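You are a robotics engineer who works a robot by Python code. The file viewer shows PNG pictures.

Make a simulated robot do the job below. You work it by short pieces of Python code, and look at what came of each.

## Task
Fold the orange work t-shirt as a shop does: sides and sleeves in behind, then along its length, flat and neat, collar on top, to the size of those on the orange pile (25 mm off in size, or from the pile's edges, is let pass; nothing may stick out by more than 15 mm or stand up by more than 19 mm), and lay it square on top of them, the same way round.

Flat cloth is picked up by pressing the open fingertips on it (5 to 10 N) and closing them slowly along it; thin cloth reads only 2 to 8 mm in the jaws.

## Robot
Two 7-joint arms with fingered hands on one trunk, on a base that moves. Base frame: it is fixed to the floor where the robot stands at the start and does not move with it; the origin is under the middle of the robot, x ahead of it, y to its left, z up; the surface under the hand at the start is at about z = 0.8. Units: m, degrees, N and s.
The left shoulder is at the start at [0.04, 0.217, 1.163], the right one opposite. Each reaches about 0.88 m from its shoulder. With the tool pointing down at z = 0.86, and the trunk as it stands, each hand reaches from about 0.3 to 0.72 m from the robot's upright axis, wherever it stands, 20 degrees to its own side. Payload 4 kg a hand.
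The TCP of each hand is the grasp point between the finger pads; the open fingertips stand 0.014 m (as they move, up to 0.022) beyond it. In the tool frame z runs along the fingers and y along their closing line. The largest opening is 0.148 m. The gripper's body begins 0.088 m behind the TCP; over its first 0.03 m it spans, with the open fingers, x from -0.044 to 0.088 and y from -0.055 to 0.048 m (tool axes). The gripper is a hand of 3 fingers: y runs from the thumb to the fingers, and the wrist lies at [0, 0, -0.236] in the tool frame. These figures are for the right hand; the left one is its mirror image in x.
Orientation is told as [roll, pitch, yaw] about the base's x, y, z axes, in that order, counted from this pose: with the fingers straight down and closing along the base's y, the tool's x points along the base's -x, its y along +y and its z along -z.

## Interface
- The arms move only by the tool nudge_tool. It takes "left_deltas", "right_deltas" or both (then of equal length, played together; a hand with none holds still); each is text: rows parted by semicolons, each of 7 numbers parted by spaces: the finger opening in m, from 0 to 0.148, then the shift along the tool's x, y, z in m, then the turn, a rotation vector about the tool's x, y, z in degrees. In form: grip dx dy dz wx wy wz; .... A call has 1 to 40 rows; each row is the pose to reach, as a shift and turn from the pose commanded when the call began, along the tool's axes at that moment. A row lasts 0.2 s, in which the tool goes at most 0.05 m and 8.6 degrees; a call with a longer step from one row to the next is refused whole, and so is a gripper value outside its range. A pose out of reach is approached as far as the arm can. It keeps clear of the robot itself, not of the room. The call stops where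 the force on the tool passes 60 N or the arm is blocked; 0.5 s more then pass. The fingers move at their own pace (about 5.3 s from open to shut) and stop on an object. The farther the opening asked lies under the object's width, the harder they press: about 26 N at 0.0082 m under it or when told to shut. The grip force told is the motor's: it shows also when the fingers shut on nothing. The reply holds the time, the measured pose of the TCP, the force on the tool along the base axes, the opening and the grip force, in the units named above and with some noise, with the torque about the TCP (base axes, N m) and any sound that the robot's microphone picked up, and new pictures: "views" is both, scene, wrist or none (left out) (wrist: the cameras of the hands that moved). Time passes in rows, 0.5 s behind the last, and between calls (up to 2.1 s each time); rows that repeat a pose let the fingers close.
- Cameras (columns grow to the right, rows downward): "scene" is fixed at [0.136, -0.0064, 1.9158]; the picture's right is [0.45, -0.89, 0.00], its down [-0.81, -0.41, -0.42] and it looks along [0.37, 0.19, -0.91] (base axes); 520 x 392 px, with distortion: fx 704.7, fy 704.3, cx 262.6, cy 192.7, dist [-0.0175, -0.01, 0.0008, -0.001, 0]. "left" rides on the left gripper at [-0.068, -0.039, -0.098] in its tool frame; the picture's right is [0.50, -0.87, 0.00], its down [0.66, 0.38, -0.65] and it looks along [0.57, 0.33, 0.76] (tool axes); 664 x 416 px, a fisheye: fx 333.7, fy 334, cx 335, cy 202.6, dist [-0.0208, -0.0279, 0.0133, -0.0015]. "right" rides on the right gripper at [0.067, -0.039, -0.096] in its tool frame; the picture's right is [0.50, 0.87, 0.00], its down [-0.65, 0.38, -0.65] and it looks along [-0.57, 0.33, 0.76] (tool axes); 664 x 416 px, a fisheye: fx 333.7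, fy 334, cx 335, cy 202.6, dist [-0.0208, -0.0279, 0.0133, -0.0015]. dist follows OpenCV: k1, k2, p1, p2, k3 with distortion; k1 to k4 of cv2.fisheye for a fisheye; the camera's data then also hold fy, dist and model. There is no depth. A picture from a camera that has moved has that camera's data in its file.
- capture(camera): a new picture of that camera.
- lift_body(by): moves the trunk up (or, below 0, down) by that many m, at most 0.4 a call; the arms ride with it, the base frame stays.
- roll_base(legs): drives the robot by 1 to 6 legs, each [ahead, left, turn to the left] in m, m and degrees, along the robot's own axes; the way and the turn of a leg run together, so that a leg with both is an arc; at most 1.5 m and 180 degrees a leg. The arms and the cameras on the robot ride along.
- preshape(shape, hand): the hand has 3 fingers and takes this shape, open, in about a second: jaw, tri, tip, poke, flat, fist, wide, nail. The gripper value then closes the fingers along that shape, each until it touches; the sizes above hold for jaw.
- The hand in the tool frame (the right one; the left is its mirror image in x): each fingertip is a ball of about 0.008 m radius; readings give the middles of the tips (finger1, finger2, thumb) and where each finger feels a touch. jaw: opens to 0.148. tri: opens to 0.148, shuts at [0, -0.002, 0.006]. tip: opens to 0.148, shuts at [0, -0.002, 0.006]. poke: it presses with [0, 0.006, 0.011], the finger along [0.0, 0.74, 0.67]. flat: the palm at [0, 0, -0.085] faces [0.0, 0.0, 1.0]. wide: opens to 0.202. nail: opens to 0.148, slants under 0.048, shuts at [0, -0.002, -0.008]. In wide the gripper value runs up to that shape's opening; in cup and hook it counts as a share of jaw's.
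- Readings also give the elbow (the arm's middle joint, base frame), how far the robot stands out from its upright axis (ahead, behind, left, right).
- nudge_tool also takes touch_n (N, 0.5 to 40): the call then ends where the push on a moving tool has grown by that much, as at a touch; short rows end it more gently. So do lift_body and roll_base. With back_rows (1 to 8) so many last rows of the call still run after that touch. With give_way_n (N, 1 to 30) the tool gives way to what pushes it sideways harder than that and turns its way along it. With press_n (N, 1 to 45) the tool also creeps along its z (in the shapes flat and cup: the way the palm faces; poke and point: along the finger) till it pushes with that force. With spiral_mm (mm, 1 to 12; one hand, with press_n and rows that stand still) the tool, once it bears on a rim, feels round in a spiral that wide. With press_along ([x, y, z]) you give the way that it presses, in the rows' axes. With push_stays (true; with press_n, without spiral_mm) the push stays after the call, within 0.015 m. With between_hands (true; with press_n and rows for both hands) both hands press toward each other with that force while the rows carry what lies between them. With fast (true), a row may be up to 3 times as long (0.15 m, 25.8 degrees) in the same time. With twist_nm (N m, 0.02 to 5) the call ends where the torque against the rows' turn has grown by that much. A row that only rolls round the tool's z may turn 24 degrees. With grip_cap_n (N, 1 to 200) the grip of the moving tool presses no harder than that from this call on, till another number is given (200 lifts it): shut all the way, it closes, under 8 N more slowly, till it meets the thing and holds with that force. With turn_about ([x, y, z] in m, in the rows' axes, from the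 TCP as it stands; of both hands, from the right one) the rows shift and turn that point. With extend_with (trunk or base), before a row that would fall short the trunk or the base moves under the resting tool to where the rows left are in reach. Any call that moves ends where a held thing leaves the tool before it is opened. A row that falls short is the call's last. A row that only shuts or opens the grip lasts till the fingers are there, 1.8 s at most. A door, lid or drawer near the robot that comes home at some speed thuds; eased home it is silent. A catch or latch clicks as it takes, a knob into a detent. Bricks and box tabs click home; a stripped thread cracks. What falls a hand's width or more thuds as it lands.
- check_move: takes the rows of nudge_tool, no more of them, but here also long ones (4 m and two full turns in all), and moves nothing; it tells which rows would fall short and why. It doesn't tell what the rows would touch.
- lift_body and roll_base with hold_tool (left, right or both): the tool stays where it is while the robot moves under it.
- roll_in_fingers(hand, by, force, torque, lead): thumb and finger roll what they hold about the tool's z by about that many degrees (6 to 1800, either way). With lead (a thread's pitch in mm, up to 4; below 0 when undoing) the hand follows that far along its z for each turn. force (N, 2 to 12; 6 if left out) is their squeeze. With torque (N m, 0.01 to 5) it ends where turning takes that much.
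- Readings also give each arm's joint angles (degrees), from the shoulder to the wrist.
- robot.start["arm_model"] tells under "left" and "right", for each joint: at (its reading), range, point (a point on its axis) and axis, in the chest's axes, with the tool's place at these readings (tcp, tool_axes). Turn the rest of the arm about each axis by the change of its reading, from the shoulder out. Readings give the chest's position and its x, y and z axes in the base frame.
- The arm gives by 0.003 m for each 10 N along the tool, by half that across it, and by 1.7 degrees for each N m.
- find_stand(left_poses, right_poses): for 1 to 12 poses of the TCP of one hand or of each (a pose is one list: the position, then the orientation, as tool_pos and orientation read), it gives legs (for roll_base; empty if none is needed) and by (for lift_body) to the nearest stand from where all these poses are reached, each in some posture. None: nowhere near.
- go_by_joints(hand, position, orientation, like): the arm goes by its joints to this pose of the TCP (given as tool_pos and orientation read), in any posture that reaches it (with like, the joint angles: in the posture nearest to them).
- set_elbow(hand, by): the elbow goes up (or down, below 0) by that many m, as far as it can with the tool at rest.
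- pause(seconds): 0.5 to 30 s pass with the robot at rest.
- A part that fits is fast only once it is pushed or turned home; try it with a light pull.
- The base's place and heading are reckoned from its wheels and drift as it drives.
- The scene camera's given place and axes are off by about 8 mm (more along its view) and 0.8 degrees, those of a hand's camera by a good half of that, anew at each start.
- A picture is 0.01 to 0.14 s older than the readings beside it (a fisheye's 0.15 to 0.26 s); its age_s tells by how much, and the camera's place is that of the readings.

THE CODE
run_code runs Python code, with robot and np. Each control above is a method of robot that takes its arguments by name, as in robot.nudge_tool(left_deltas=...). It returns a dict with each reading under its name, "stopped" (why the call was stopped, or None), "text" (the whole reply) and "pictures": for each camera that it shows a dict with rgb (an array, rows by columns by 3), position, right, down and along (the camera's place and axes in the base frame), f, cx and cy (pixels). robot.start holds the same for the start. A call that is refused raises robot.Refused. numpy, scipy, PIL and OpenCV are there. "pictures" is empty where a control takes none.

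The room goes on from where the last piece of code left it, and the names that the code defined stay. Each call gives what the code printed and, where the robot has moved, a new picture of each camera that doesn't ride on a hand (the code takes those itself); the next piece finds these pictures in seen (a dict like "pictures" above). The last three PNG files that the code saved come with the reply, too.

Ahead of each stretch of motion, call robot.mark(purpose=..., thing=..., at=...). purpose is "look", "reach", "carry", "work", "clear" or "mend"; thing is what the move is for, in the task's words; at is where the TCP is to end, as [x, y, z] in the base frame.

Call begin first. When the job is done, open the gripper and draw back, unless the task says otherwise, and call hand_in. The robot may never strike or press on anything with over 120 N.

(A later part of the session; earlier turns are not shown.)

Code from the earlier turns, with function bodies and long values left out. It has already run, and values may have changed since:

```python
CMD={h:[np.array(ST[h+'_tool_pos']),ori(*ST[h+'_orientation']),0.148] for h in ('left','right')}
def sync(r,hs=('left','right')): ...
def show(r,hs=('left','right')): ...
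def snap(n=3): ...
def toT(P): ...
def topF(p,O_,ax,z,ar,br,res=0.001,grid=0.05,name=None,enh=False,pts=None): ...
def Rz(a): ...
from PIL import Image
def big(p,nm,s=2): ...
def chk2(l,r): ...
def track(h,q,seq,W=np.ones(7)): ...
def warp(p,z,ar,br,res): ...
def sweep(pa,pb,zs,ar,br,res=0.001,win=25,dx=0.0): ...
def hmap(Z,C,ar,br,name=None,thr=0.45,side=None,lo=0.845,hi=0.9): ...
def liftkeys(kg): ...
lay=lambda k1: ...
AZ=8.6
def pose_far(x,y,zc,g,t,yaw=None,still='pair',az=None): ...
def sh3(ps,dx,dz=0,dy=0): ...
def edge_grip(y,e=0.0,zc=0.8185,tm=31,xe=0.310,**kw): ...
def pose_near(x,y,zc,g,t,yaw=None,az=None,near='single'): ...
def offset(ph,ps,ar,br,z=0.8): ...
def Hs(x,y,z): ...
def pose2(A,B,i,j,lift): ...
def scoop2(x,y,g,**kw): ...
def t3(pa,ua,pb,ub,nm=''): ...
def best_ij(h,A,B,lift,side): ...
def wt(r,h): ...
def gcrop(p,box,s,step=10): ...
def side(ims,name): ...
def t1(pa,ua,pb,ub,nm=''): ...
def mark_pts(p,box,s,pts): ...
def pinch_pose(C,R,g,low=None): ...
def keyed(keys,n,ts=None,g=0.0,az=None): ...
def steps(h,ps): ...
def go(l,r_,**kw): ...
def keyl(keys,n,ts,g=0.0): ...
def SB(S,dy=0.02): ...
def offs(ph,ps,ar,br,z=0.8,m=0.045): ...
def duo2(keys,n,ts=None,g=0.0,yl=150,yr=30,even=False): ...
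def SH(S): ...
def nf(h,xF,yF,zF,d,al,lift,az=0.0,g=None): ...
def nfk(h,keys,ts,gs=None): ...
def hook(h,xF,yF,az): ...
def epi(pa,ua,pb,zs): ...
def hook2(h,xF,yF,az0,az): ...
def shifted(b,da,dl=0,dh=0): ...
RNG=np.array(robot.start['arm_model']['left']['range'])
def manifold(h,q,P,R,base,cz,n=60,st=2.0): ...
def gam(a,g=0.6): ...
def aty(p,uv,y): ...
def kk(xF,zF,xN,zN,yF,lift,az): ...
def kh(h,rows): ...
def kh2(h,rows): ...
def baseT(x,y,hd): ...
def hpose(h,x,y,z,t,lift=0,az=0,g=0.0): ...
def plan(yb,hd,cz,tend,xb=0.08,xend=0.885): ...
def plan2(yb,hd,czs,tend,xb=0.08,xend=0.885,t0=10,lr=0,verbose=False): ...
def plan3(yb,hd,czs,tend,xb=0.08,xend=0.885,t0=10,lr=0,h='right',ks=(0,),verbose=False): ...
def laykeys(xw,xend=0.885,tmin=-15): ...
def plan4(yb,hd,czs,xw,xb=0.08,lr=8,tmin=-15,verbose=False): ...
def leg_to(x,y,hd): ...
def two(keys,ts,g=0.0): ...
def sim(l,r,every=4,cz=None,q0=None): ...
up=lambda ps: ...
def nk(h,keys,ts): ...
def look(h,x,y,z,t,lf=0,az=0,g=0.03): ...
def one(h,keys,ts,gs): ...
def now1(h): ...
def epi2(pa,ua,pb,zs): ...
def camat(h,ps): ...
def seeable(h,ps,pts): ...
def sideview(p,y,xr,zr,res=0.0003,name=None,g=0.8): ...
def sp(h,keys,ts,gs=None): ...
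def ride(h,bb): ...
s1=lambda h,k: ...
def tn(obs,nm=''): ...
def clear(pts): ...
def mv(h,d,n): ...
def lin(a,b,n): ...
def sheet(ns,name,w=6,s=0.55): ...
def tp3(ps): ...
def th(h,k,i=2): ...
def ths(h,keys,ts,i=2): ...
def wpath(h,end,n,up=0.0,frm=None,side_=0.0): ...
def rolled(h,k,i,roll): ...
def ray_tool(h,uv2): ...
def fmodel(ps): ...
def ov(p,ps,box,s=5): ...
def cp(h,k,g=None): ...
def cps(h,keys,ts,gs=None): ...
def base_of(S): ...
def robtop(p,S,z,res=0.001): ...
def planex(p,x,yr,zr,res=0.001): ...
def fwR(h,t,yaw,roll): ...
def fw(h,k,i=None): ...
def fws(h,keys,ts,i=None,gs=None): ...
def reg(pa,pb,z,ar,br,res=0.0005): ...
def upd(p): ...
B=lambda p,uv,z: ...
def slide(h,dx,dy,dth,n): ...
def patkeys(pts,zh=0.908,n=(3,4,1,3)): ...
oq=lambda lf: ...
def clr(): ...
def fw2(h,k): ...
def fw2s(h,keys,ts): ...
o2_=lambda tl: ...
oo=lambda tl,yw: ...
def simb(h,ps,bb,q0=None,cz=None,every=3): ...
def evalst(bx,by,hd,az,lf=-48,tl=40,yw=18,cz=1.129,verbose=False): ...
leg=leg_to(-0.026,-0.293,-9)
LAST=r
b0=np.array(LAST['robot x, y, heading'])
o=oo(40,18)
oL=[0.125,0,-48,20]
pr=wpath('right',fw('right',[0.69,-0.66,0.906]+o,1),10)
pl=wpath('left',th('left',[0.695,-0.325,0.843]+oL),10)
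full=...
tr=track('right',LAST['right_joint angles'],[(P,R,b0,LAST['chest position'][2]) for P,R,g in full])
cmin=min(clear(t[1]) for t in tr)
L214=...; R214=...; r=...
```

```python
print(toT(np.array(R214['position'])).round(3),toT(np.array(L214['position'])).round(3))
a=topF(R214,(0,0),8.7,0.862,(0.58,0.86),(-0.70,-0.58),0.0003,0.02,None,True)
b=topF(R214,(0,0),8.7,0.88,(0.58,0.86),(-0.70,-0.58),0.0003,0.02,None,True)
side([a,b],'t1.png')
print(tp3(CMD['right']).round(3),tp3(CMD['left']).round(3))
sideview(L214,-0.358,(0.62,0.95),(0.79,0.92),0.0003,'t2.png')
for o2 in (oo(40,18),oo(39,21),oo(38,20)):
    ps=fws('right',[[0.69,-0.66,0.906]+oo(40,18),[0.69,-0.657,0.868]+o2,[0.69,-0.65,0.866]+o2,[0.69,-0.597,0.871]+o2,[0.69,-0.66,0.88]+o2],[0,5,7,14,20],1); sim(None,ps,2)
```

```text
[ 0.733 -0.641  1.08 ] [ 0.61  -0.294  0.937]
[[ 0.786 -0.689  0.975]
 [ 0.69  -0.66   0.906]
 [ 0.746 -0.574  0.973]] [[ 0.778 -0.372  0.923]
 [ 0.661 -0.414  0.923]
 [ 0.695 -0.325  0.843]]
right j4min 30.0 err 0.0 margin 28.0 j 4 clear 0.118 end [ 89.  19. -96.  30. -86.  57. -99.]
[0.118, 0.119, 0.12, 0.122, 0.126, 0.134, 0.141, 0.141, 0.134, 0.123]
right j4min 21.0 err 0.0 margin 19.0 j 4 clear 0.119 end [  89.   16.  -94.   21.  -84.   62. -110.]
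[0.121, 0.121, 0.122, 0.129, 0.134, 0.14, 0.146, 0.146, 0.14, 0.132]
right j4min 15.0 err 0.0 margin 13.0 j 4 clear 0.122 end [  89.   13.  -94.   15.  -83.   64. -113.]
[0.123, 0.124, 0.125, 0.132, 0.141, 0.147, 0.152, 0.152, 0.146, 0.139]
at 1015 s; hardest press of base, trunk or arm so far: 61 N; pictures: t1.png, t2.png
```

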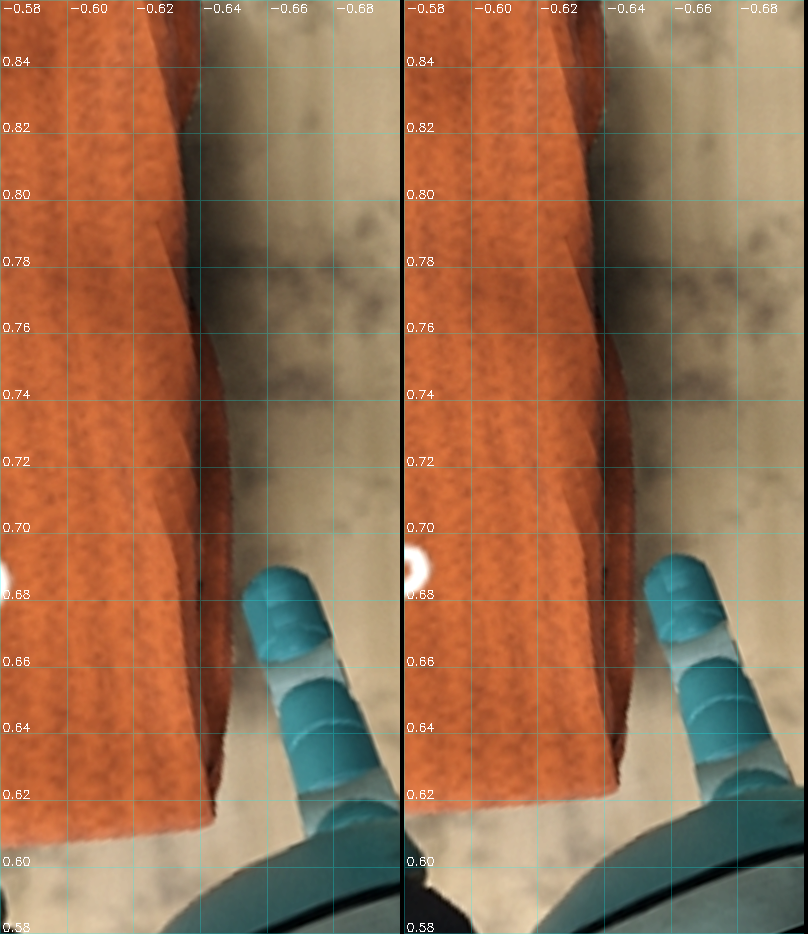

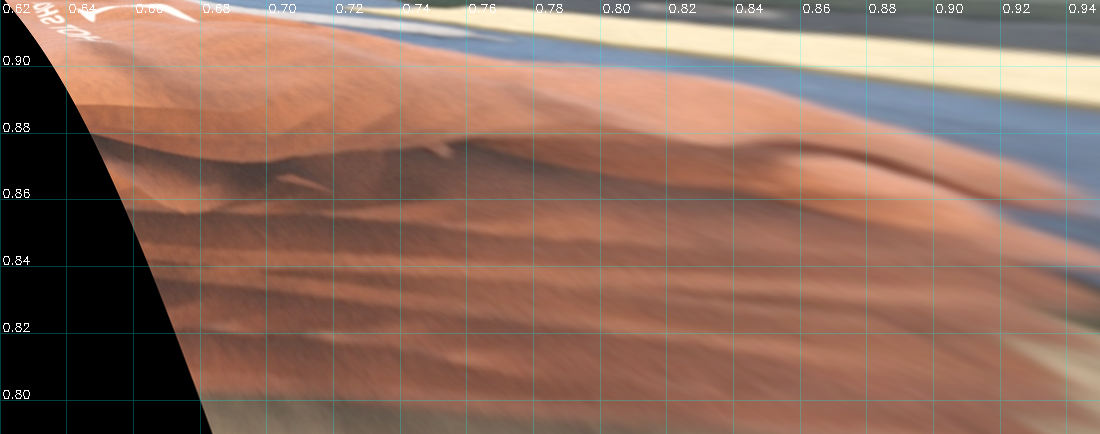

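```python
o2=oo(39.3,20)
pr=fws('right',[[0.69,-0.66,0.906]+oo(40,18),[0.69,-0.6535,0.880]+o2,[0.69,-0.650,0.8665]+o2,[0.69,-0.640,0.8655]+o2,[0.69,-0.615,0.869]+o2,[0.69,-0.593,0.871]+o2],[0,4,7,9,13,17],1)
pl=ths('left',[[0.695,-0.325,0.843]+oL,[0.695,-0.348,0.8435]+oL,[0.695,-0.348,0.8435]+oL],[0,6,17])
sim(pl,pr,2)
robot.mark(purpose='work',thing='orange t-shirt (tuck the right side roll in)',at=[round(float(v),3) for v in pr[-1][0]])
r=go(pl,pr); print(clr())
S215,L215,R215=snap(); big(R215,'r',2); big(L215,'l',2)
```

```text
left j4min 44.0 err 0.0 margin 38.0 j 2 clear 0.587 end [ 78.  15. -72.  44. -94.  62. 119.]
right j4min 27.0 err 0.0 margin 25.0 j 4 clear 0.121 end [ 90.  17. -99.  39. -90.  53. -87.]
[0.121, 0.125, 0.127, 0.128, 0.13, 0.133, 0.138, 0.143, 0.148]
t 1020.2 stopped None
left [0.758, -0.2762, 0.9016] [47.9, 0.0, -151.4] F [-2.6, 2.2, -1.0] gap 0.128 gf 0.1 q [77.8, 16.6, -73.0, 48.5, -95.2, 60.9, 122.9]
   tips [[-0.0616, 0.0361, 0.007], [0.062, 0.0359, 0.0065], [0.0001, -0.0717, 0.0059]] elbow [0.414, -0.006, 1.063]
right [0.8143, -0.4553, 0.9208] [-21.0, 33.9, 174.3] F [-1.5, -1.3, 0.1] gap 0.1252 gf 0.1 q [90.9, 19.0, -99.2, 42.8, -91.7, 52.8, -84.3]
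   tips [[0.0607, 0.0352, 0.0059], [-0.061, 0.036, 0.0051], [-0.0001, -0.0702, 0.0059]] elbow [0.41, -0.607, 1.131]
base [0.02, -0.2978, -0.5] chest [0.0253, -0.2953, 1.1293]
   left_touch [None, None, [-0.0018, -0.0678, 0.0119]]
   left joints allow a turn about the tool's z of [290.0, -50.0]
   right joints allow a turn about the tool's z of [260.0, -80.0]
   hardest press of base, trunk or arm so far 61 N
   stops so far 1
0.141
at 1021 s; hardest press of base, trunk or arm so far: 61 N; pictures: scene, r.png, l.png
```

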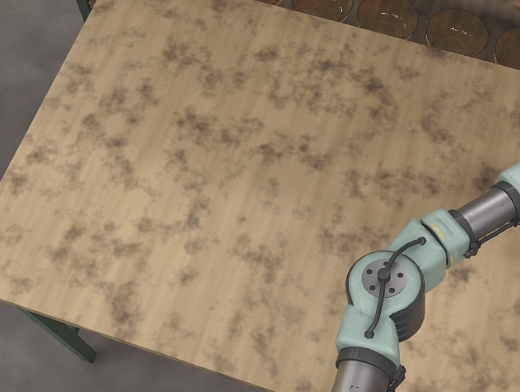

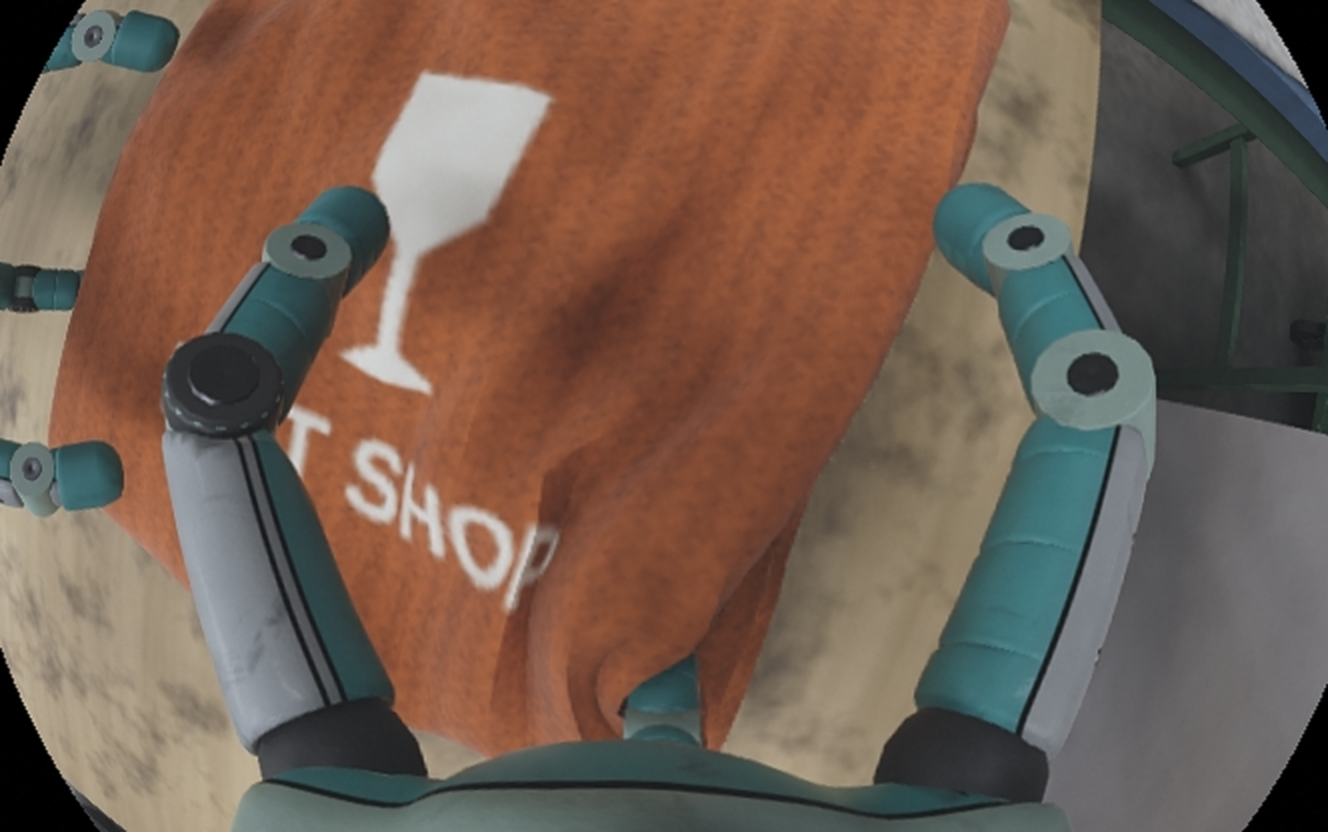

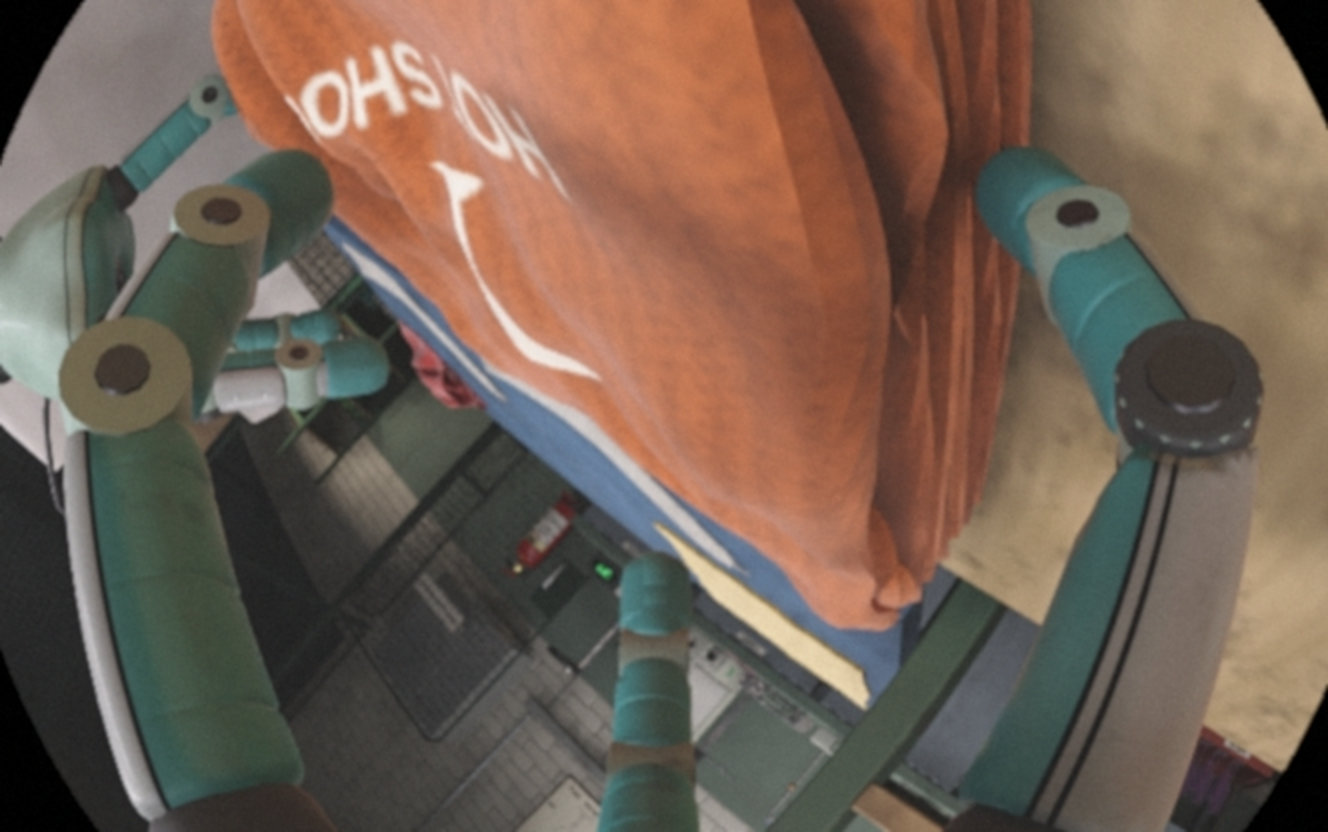

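```python
print(toT(np.array(R215['position'])).round(3))
a=topF(R215,(0,0),8.7,0.855,(0.60,0.86),(-0.68,-0.54),0.0003,0.02,None,True)
b=topF(R215,(0,0),8.7,0.866,(0.60,0.86),(-0.68,-0.54),0.0003,0.02,None,True)
side([a,b],'t1.png')
im=np.clip(R215['rgb'][200:400,260:460].astype(float)*1.6,0,255).astype(np.uint8); Image.fromarray(im).resize((1000,1000),Image.LANCZOS).save('t2.png')
```

```text
[ 0.735 -0.571  1.045]
at 1021 s; hardest press of base, trunk or arm so far: 61 N; pictures: t1.png, t2.png
```

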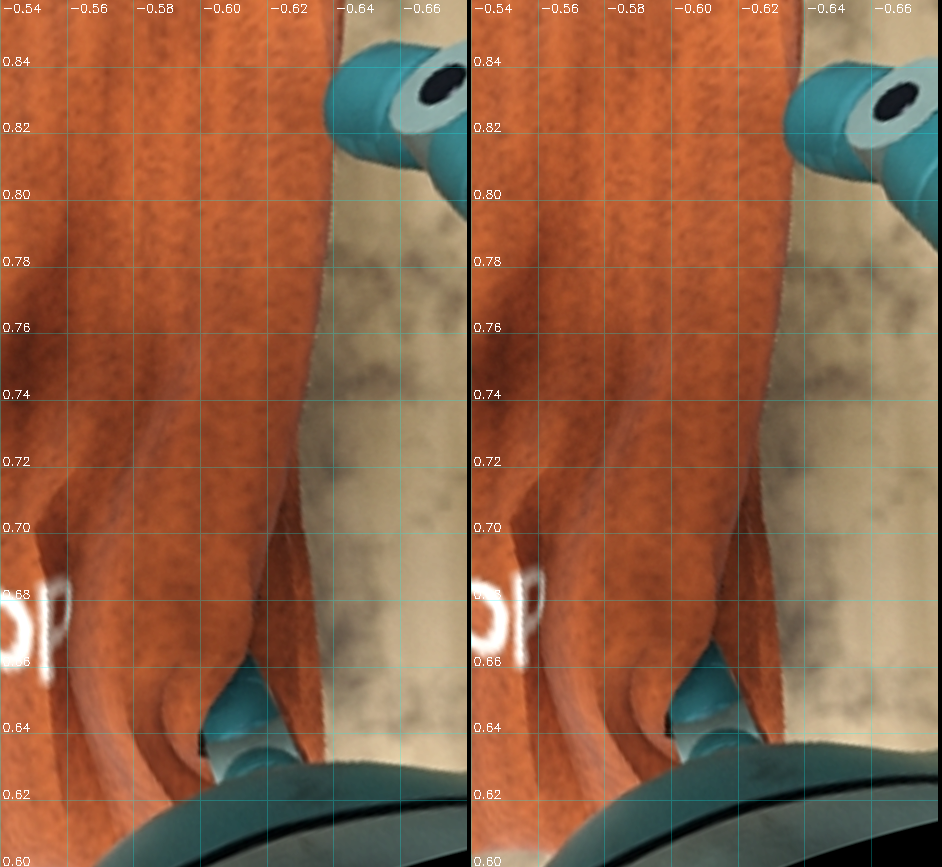

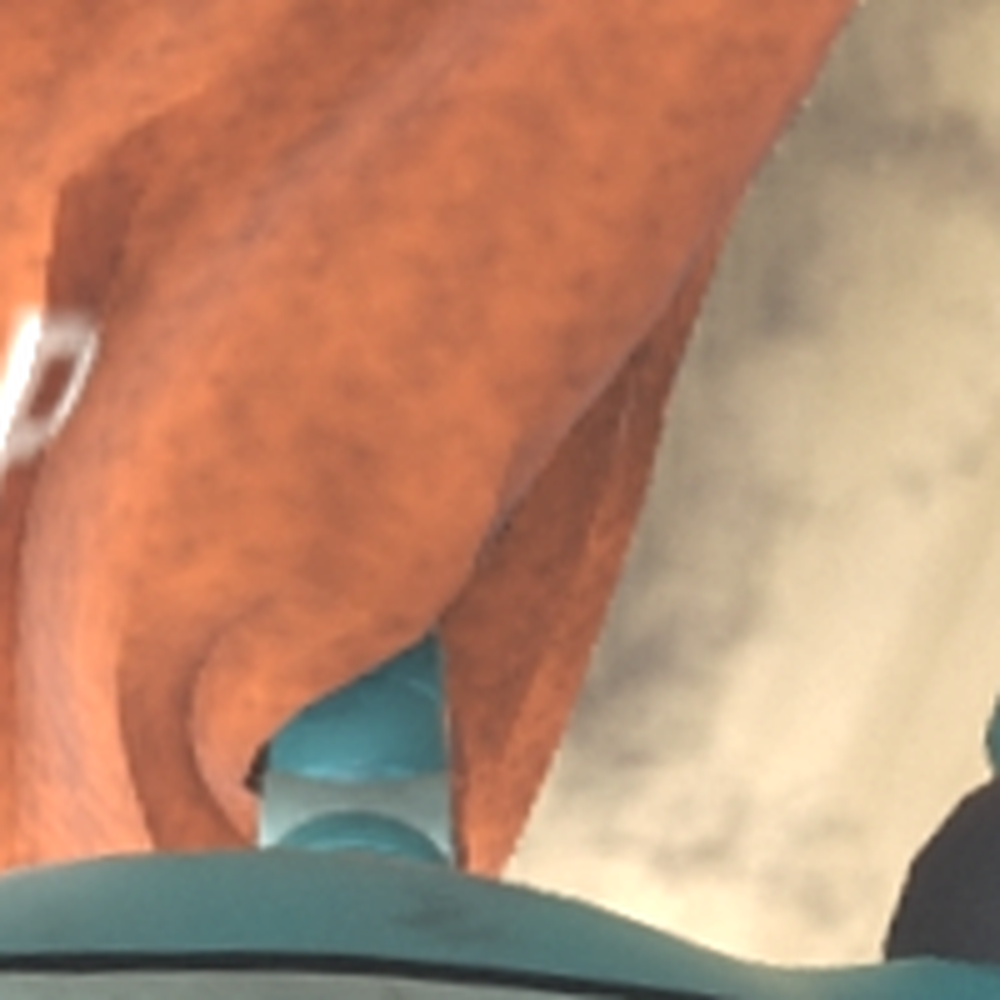

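```python
pr=fws('right',[[0.69,-0.593,0.871]+o2,[0.69,-0.592,0.8645]+o2,[0.69,-0.592,0.8645]+o2,[0.69,-0.594,0.880]+o2,[0.688,-0.625,0.882]+o2,[0.686,-0.655,0.886]+o2,[0.686,-0.660,0.908]+o2],[0,3,5,8,13,17,20],1)
sim(None,pr,2)
robot.mark(purpose='work',thing='orange t-shirt (press the tuck and slide out)',at=[round(float(v),3) for v in pr[-1][0]])
r=go(None,pr); print(clr())
S216,L216,R216=snap(); big(R216,'r',2); big(L216,'l',2)
print(toT(np.array(R216['position'])).round(3))
a=topF(R216,(0,0),8.7,0.862,(0.58,0.86),(-0.70,-0.58),0.0003,0.02,None,True)
b=topF(R214,(0,0),8.7,0.862,(0.58,0.86),(-0.70,-0.58),0.0003,0.02,None,True)
side([a,b],'t1.png')
```

```text
right j4min 30.0 err 0.0 margin 28.0 j 4 clear 0.117 end [  92.   19.  -96.   30.  -86.   61. -103.]
[0.148, 0.149, 0.149, 0.147, 0.145, 0.138, 0.131, 0.123, 0.118, 0.117]
t 1026.5 stopped None
left [0.7581, -0.2764, 0.9015] [47.9, 0.0, -151.4] F [-2.6, 1.7, -1.3] gap 0.1277 gf 0.1 q [77.8, 16.6, -73.0, 48.5, -95.2, 60.8, 122.9]
   tips [[-0.0616, 0.0361, 0.007], [0.062, 0.0359, 0.0065], [0.0001, -0.0717, 0.0059]] elbow [0.414, -0.006, 1.063]
right [0.8212, -0.5223, 0.9577] [-21.0, 34.0, 174.2] F [-1.4, -0.4, 0.1] gap 0.1254 gf 0.0 q [92.9, 21.5, -96.2, 34.2, -87.1, 60.6, -99.8]
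   tips [[0.0607, 0.0352, 0.0059], [-0.0611, 0.0351, 0.0055], [-0.0001, -0.0702, 0.0059]] elbow [0.406, -0.622, 1.145]
base [0.02, -0.2978, -0.5] chest [0.0254, -0.2955, 1.1293]
   left_touch [None, None, [-0.0023, -0.0682, 0.0104]]
   right joints allow a turn about the tool's z of [270.0, -70.0]
   hardest press of base, trunk or arm so far 61 N
   stops so far 1
0.109
[ 0.731 -0.638  1.082]
at 1026 s; hardest press of base, trunk or arm so far: 61 N; pictures: scene, r.png, l.png, t1.png
```

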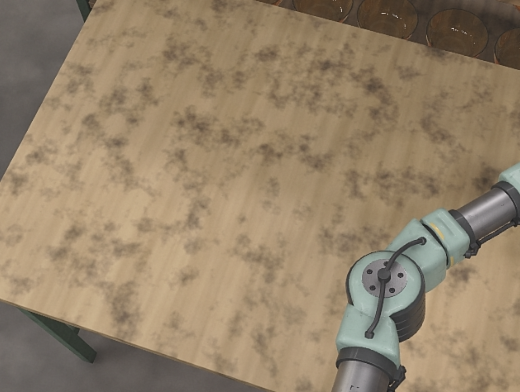

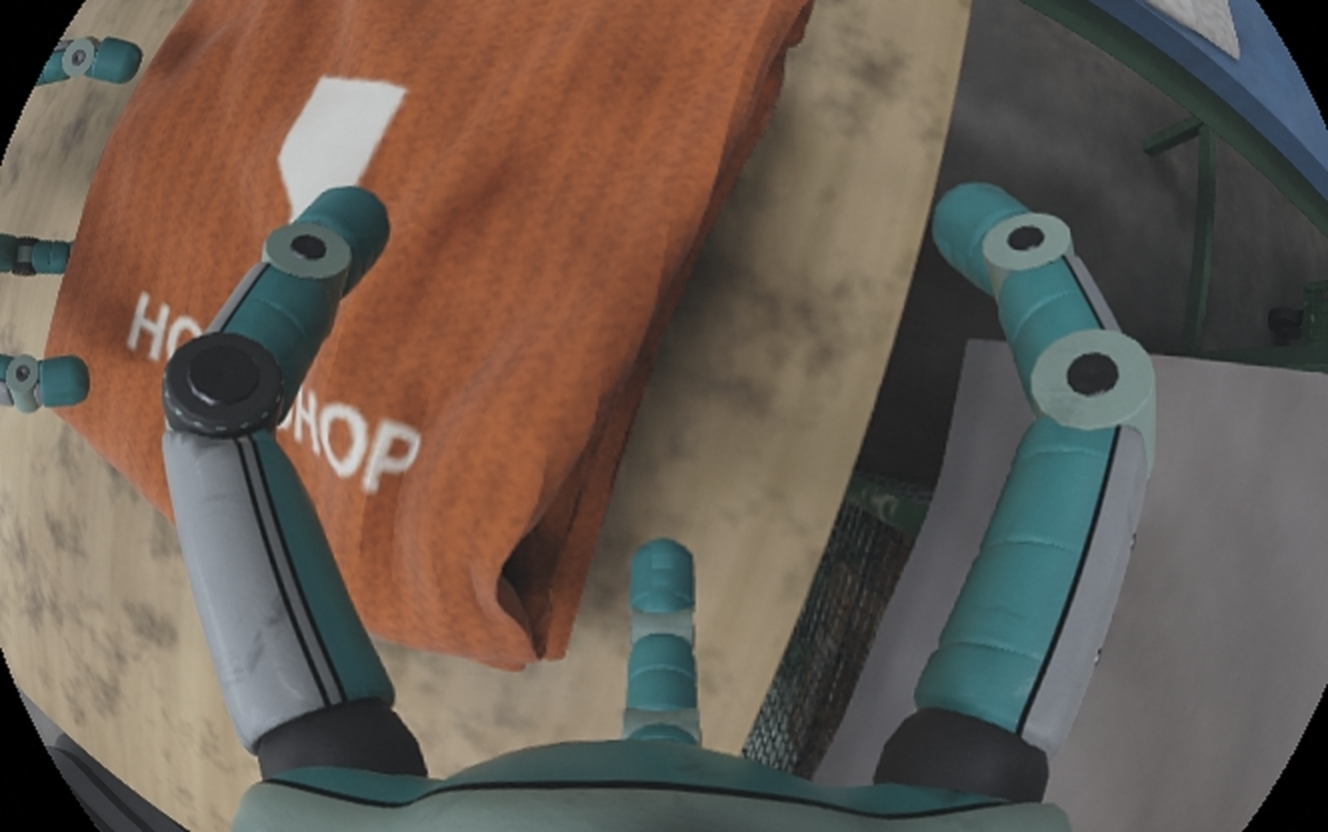

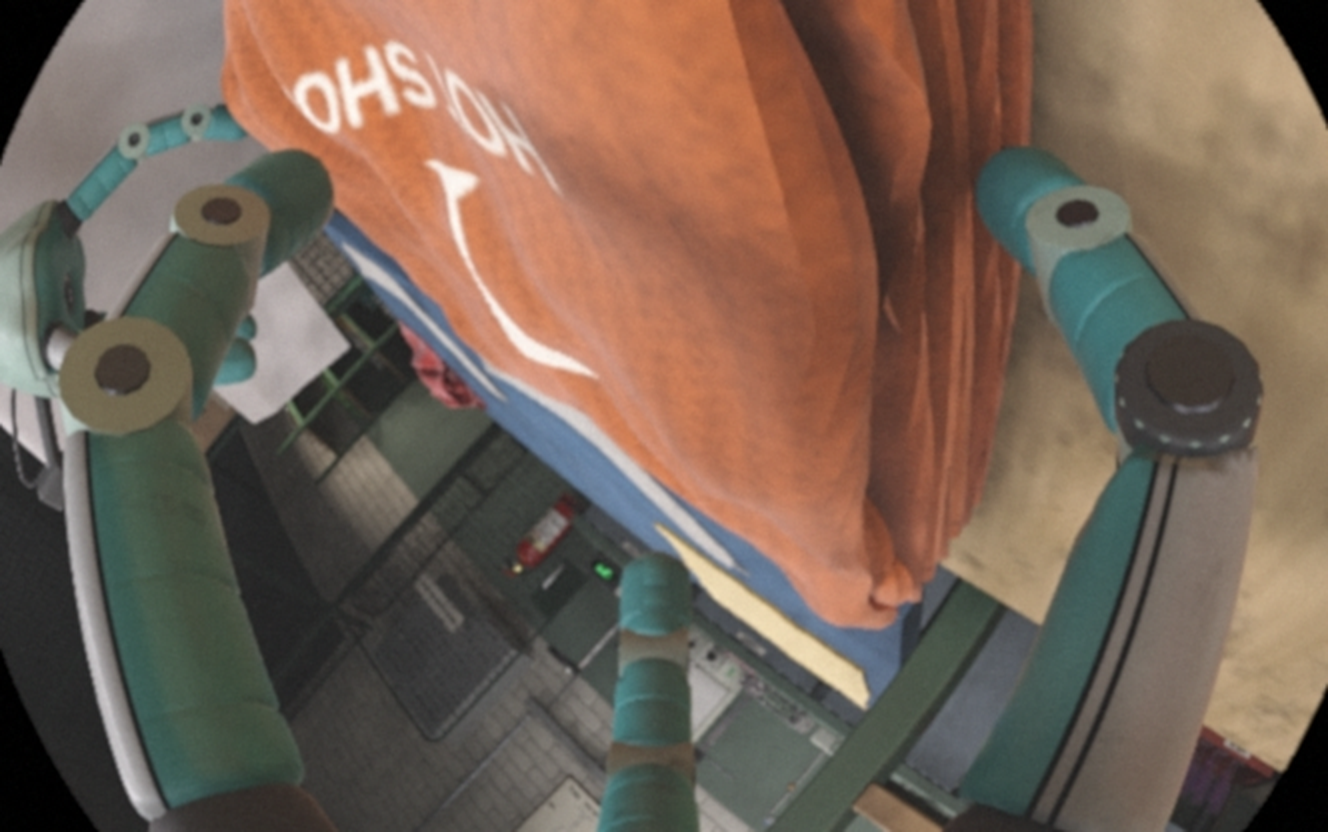

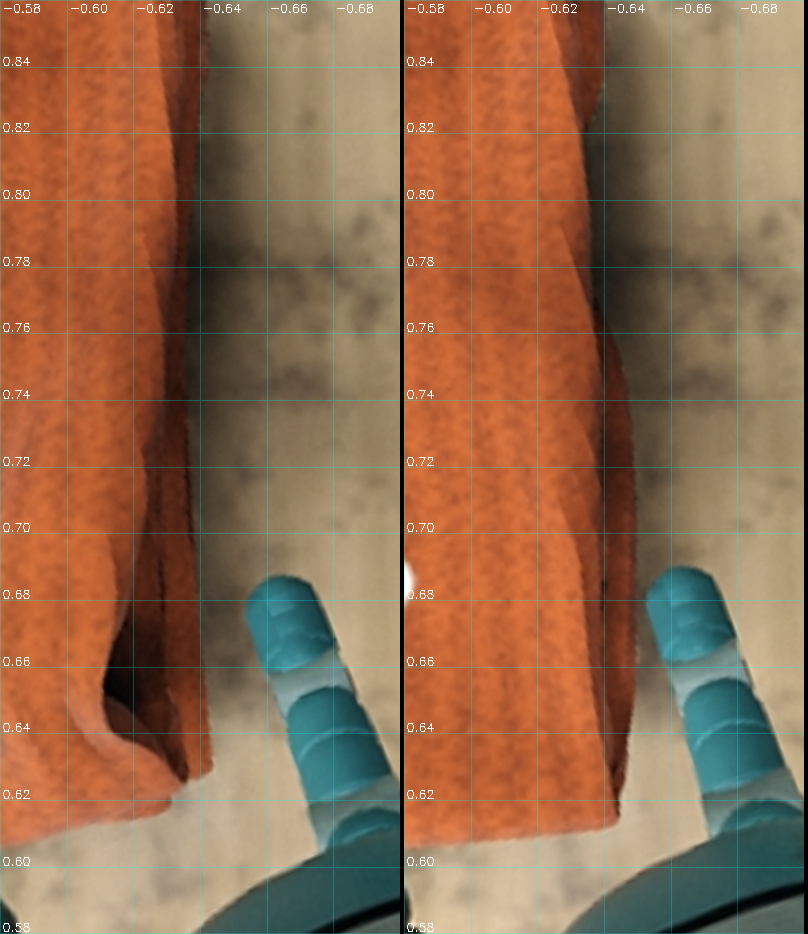

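```python
Z,C=sweep(R216,R215,np.arange(0.85,0.93,0.002),(0.60,0.86),(-0.66,-0.44),0.001,21)
hmap(Z,C,(0.60,0.86),(-0.66,-0.44),'t1.png',0.4,topF(R216,(0,0),8.7,0.885,(0.60,0.86),(-0.66,-0.44),0.001,0.02,None,True),0.86,0.92)
for o3 in (oo(39.3,20),oo(37,22),oo(36,24),oo(35,22)):
    ps=fws('right',[[0.686,-0.66,0.908]+o2,[0.675,-0.63,0.93]+o3,[0.665,-0.565,0.92]+o3,[0.662,-0.555,0.885]+o3,[0.662,-0.635,0.883]+o3,[0.665,-0.645,0.905]+o3],[0,3,7,11,20,23],1); sim(None,ps,2)
```

```text
right j4min 35.0 err 0.0 margin 33.0 j 4 clear 0.096 end [ 94.  26. -99.  48. -91.  56. -88.]
[0.113, 0.114, 0.126, 0.131, 0.131, 0.132, 0.128, 0.12, 0.112, 0.101, 0.097, 0.096]
right j4min 31.0 err 0.0 margin 29.0 j 4 clear 0.106 end [ 93.  24. -99.  42. -89.  61. -95.]
[0.121, 0.126, 0.136, 0.144, 0.143, 0.143, 0.14, 0.132, 0.12, 0.11, 0.106, 0.106]
right j4min 29.0 err 0.0 margin 27.0 j 4 clear 0.111 end [  93.   22.  -98.   39.  -88.   63. -100.]
[0.125, 0.133, 0.14, 0.15, 0.149, 0.149, 0.145, 0.137, 0.124, 0.115, 0.111, 0.112]
right j4min 27.0 err 0.0 margin 25.0 j 4 clear 0.116 end [ 94.  21. -99.  37. -88.  64. -98.]
[0.128, 0.139, 0.146, 0.156, 0.155, 0.155, 0.151, 0.143, 0.13, 0.12, 0.116, 0.117]
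at 1026 s; hardest press of base, trunk or arm so far: 61 N; pictures: t1.png
```

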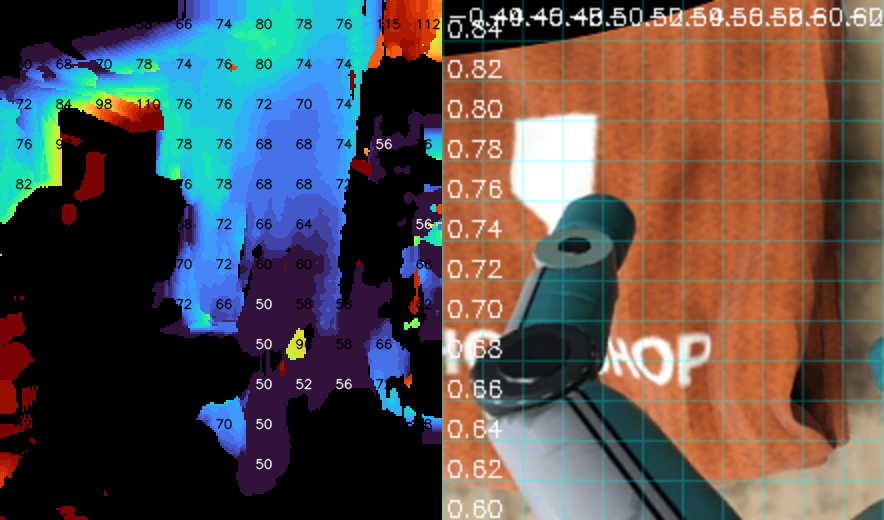

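```python
o3=oo(35,22)
ps=fws('right',[[0.686,-0.66,0.908]+o2,[0.678,-0.635,0.934]+o3,[0.668,-0.56,0.925]+o3,[0.665,-0.548,0.884]+o3,[0.665,-0.575,0.883]+o3,[0.665,-0.630,0.883]+o3,[0.672,-0.640,0.912]+o3],[0,3,7,11,14,21,24],1); sim(None,ps,2)
robot.mark(purpose='work',thing='orange t-shirt (smooth the top panel outward)',at=[round(float(v),3) for v in ps[-1][0]])
r=go(None,ps); print(clr())
S217,L217,R217=snap(); big(R217,'r',2); big(L217,'l',2)
print(toT(np.array(R217['position'])).round(3))
a=topF(R217,(0,0),8.7,0.862,(0.58,0.86),(-0.70,-0.54),0.0003,0.02,None,True)
b=topF(R216,(0,0),8.7,0.862,(0.58,0.86),(-0.70,-0.54),0.0003,0.02,None,True)
side([a,b],'t1.png')
```

```text
right j4min 22.0 err 0.0 margin 20.0 j 4 clear 0.122 end [  94.   18.  -99.   32.  -88.   66. -101.]
[0.128, 0.145, 0.15, 0.163, 0.162, 0.162, 0.155, 0.146, 0.136, 0.128, 0.123, 0.125]
t 1031.7 stopped None
left [0.7581, -0.2763, 0.9017] [48.0, 0.0, -151.4] F [-2.4, 1.4, -0.6] gap 0.1277 gf 0.0 q [77.8, 16.6, -73.0, 48.4, -95.2, 60.8, 122.9]
   tips [[-0.0616, 0.0361, 0.007], [0.062, 0.0359, 0.0065], [0.0001, -0.0717, 0.0059]] elbow [0.414, -0.006, 1.063]
right [0.8051, -0.5009, 0.9577] [-18.5, 30.2, 177.6] F [-1.5, -0.5, 0.3] gap 0.1254 gf 0.1 q [94.6, 20.4, -98.4, 36.7, -88.9, 65.3, -98.5]
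   tips [[0.0607, 0.0352, 0.0059], [-0.0616, 0.0365, 0.0054], [-0.0001, -0.0702, 0.0059]] elbow [0.407, -0.615, 1.154]
base [0.02, -0.2979, -0.5] chest [0.0252, -0.2953, 1.1293]
   left_touch [None, None, [-0.0019, -0.0675, 0.0105]]
   right joints allow a turn about the tool's z of [270.0, -70.0]
   hardest press of base, trunk or arm so far 61 N
   stops so far 1
0.121
[ 0.728 -0.612  1.082]
at 1032 s; hardest press of base, trunk or arm so far: 61 N; pictures: scene, r.png, l.png, t1.png
```

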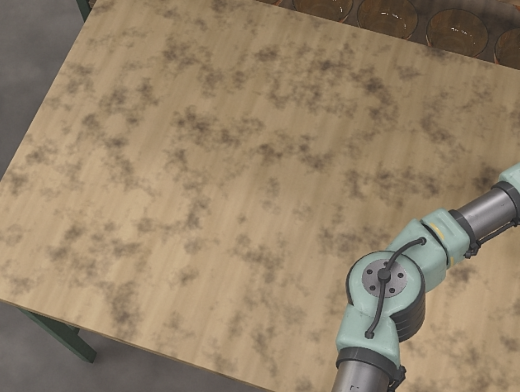

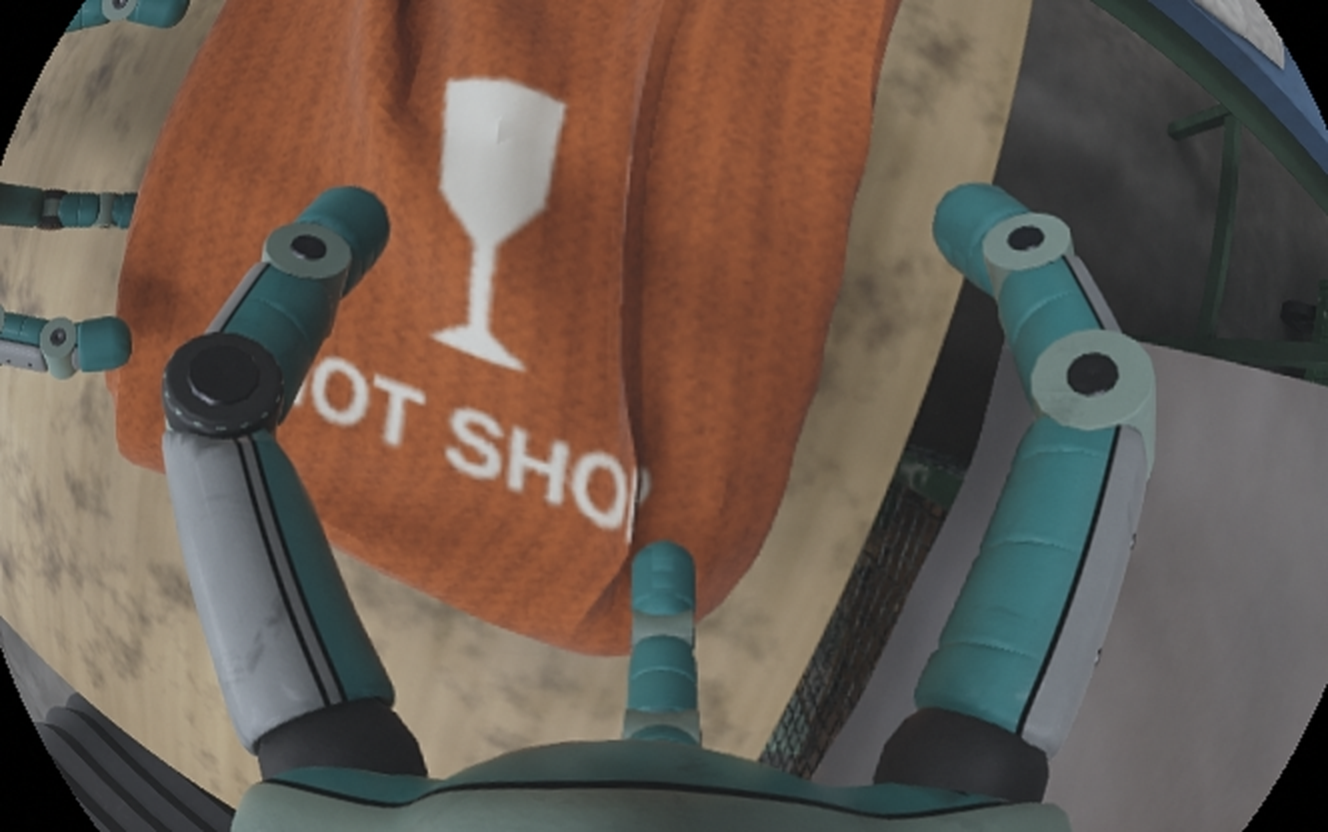

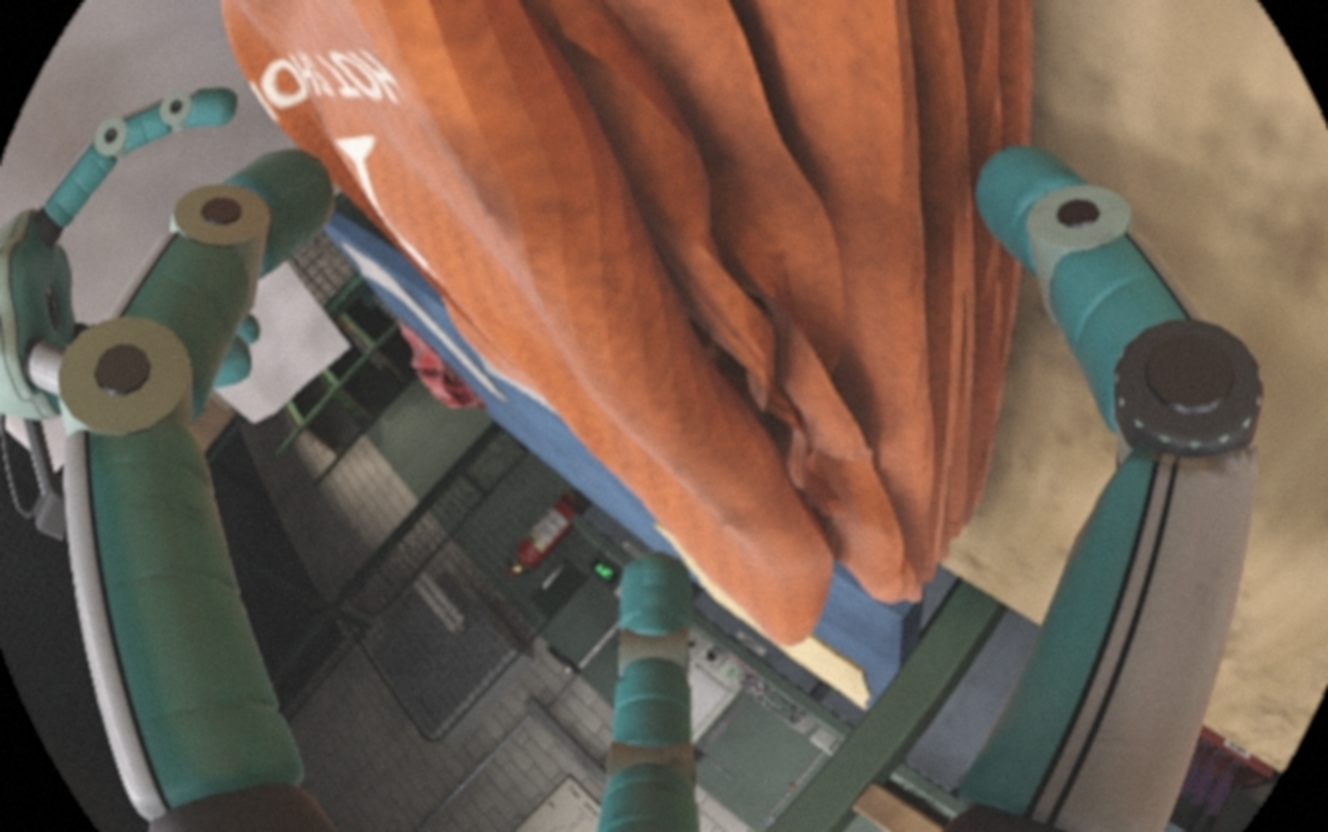

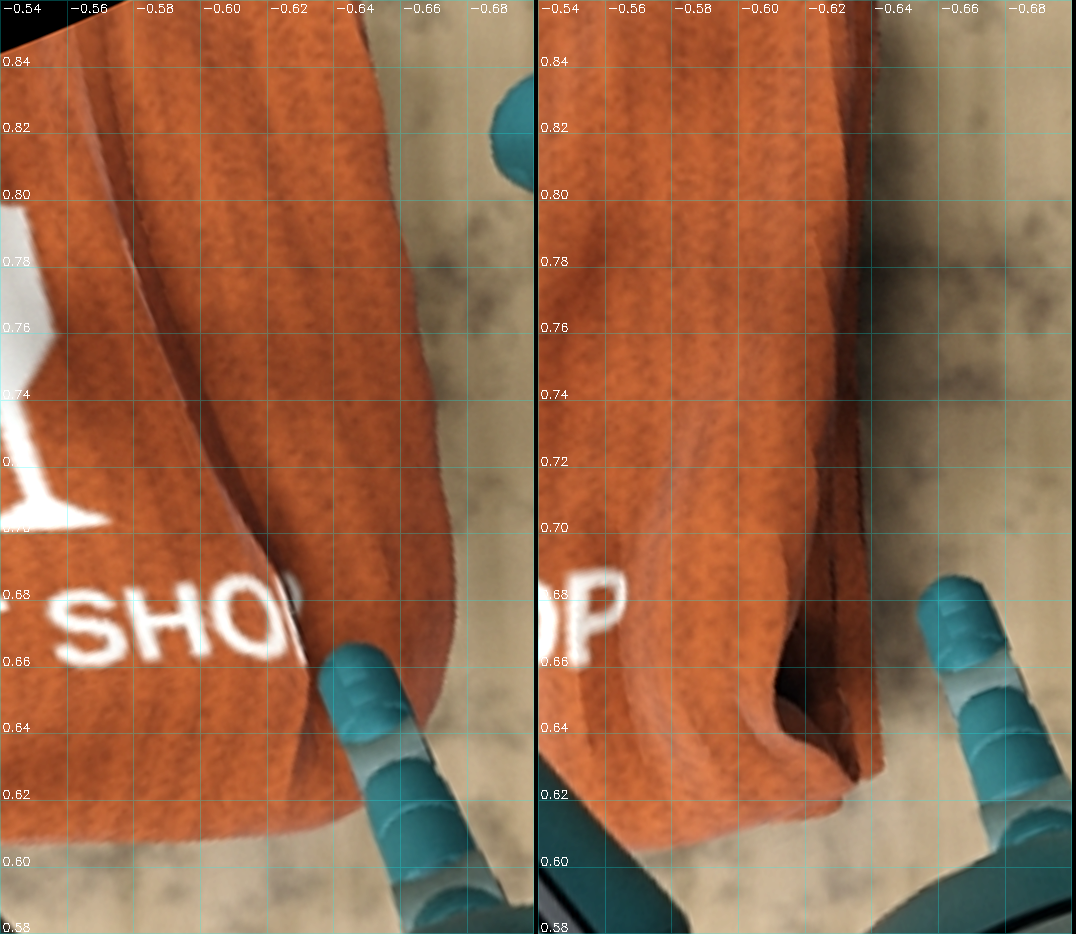

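```python
a=topF(R217,(0,0),8.7,0.885,(0.57,0.93),(-0.70,-0.32),0.0006,0.02,None,True)
b=topF(R214,(0,0),8.7,0.885,(0.57,0.93),(-0.70,-0.32),0.0006,0.02,None,True)
side([a,b],'t1.png')
a=topF(L217,(0,0),8.7,0.865,(0.60,0.98),(-0.56,-0.32),0.0006,0.02,None,False)
b=topF(L217,(0,0),8.7,0.885,(0.60,0.98),(-0.56,-0.32),0.0006,0.02,None,False)
c=topF(L214,(0,0),8.7,0.885,(0.60,0.98),(-0.56,-0.32),0.0006,0.02,None,False)
side([a,b,c],'t2.png')
```

```text
at 1032 s; hardest press of base, trunk or arm so far: 61 N; pictures: t1.png, t2.png
```

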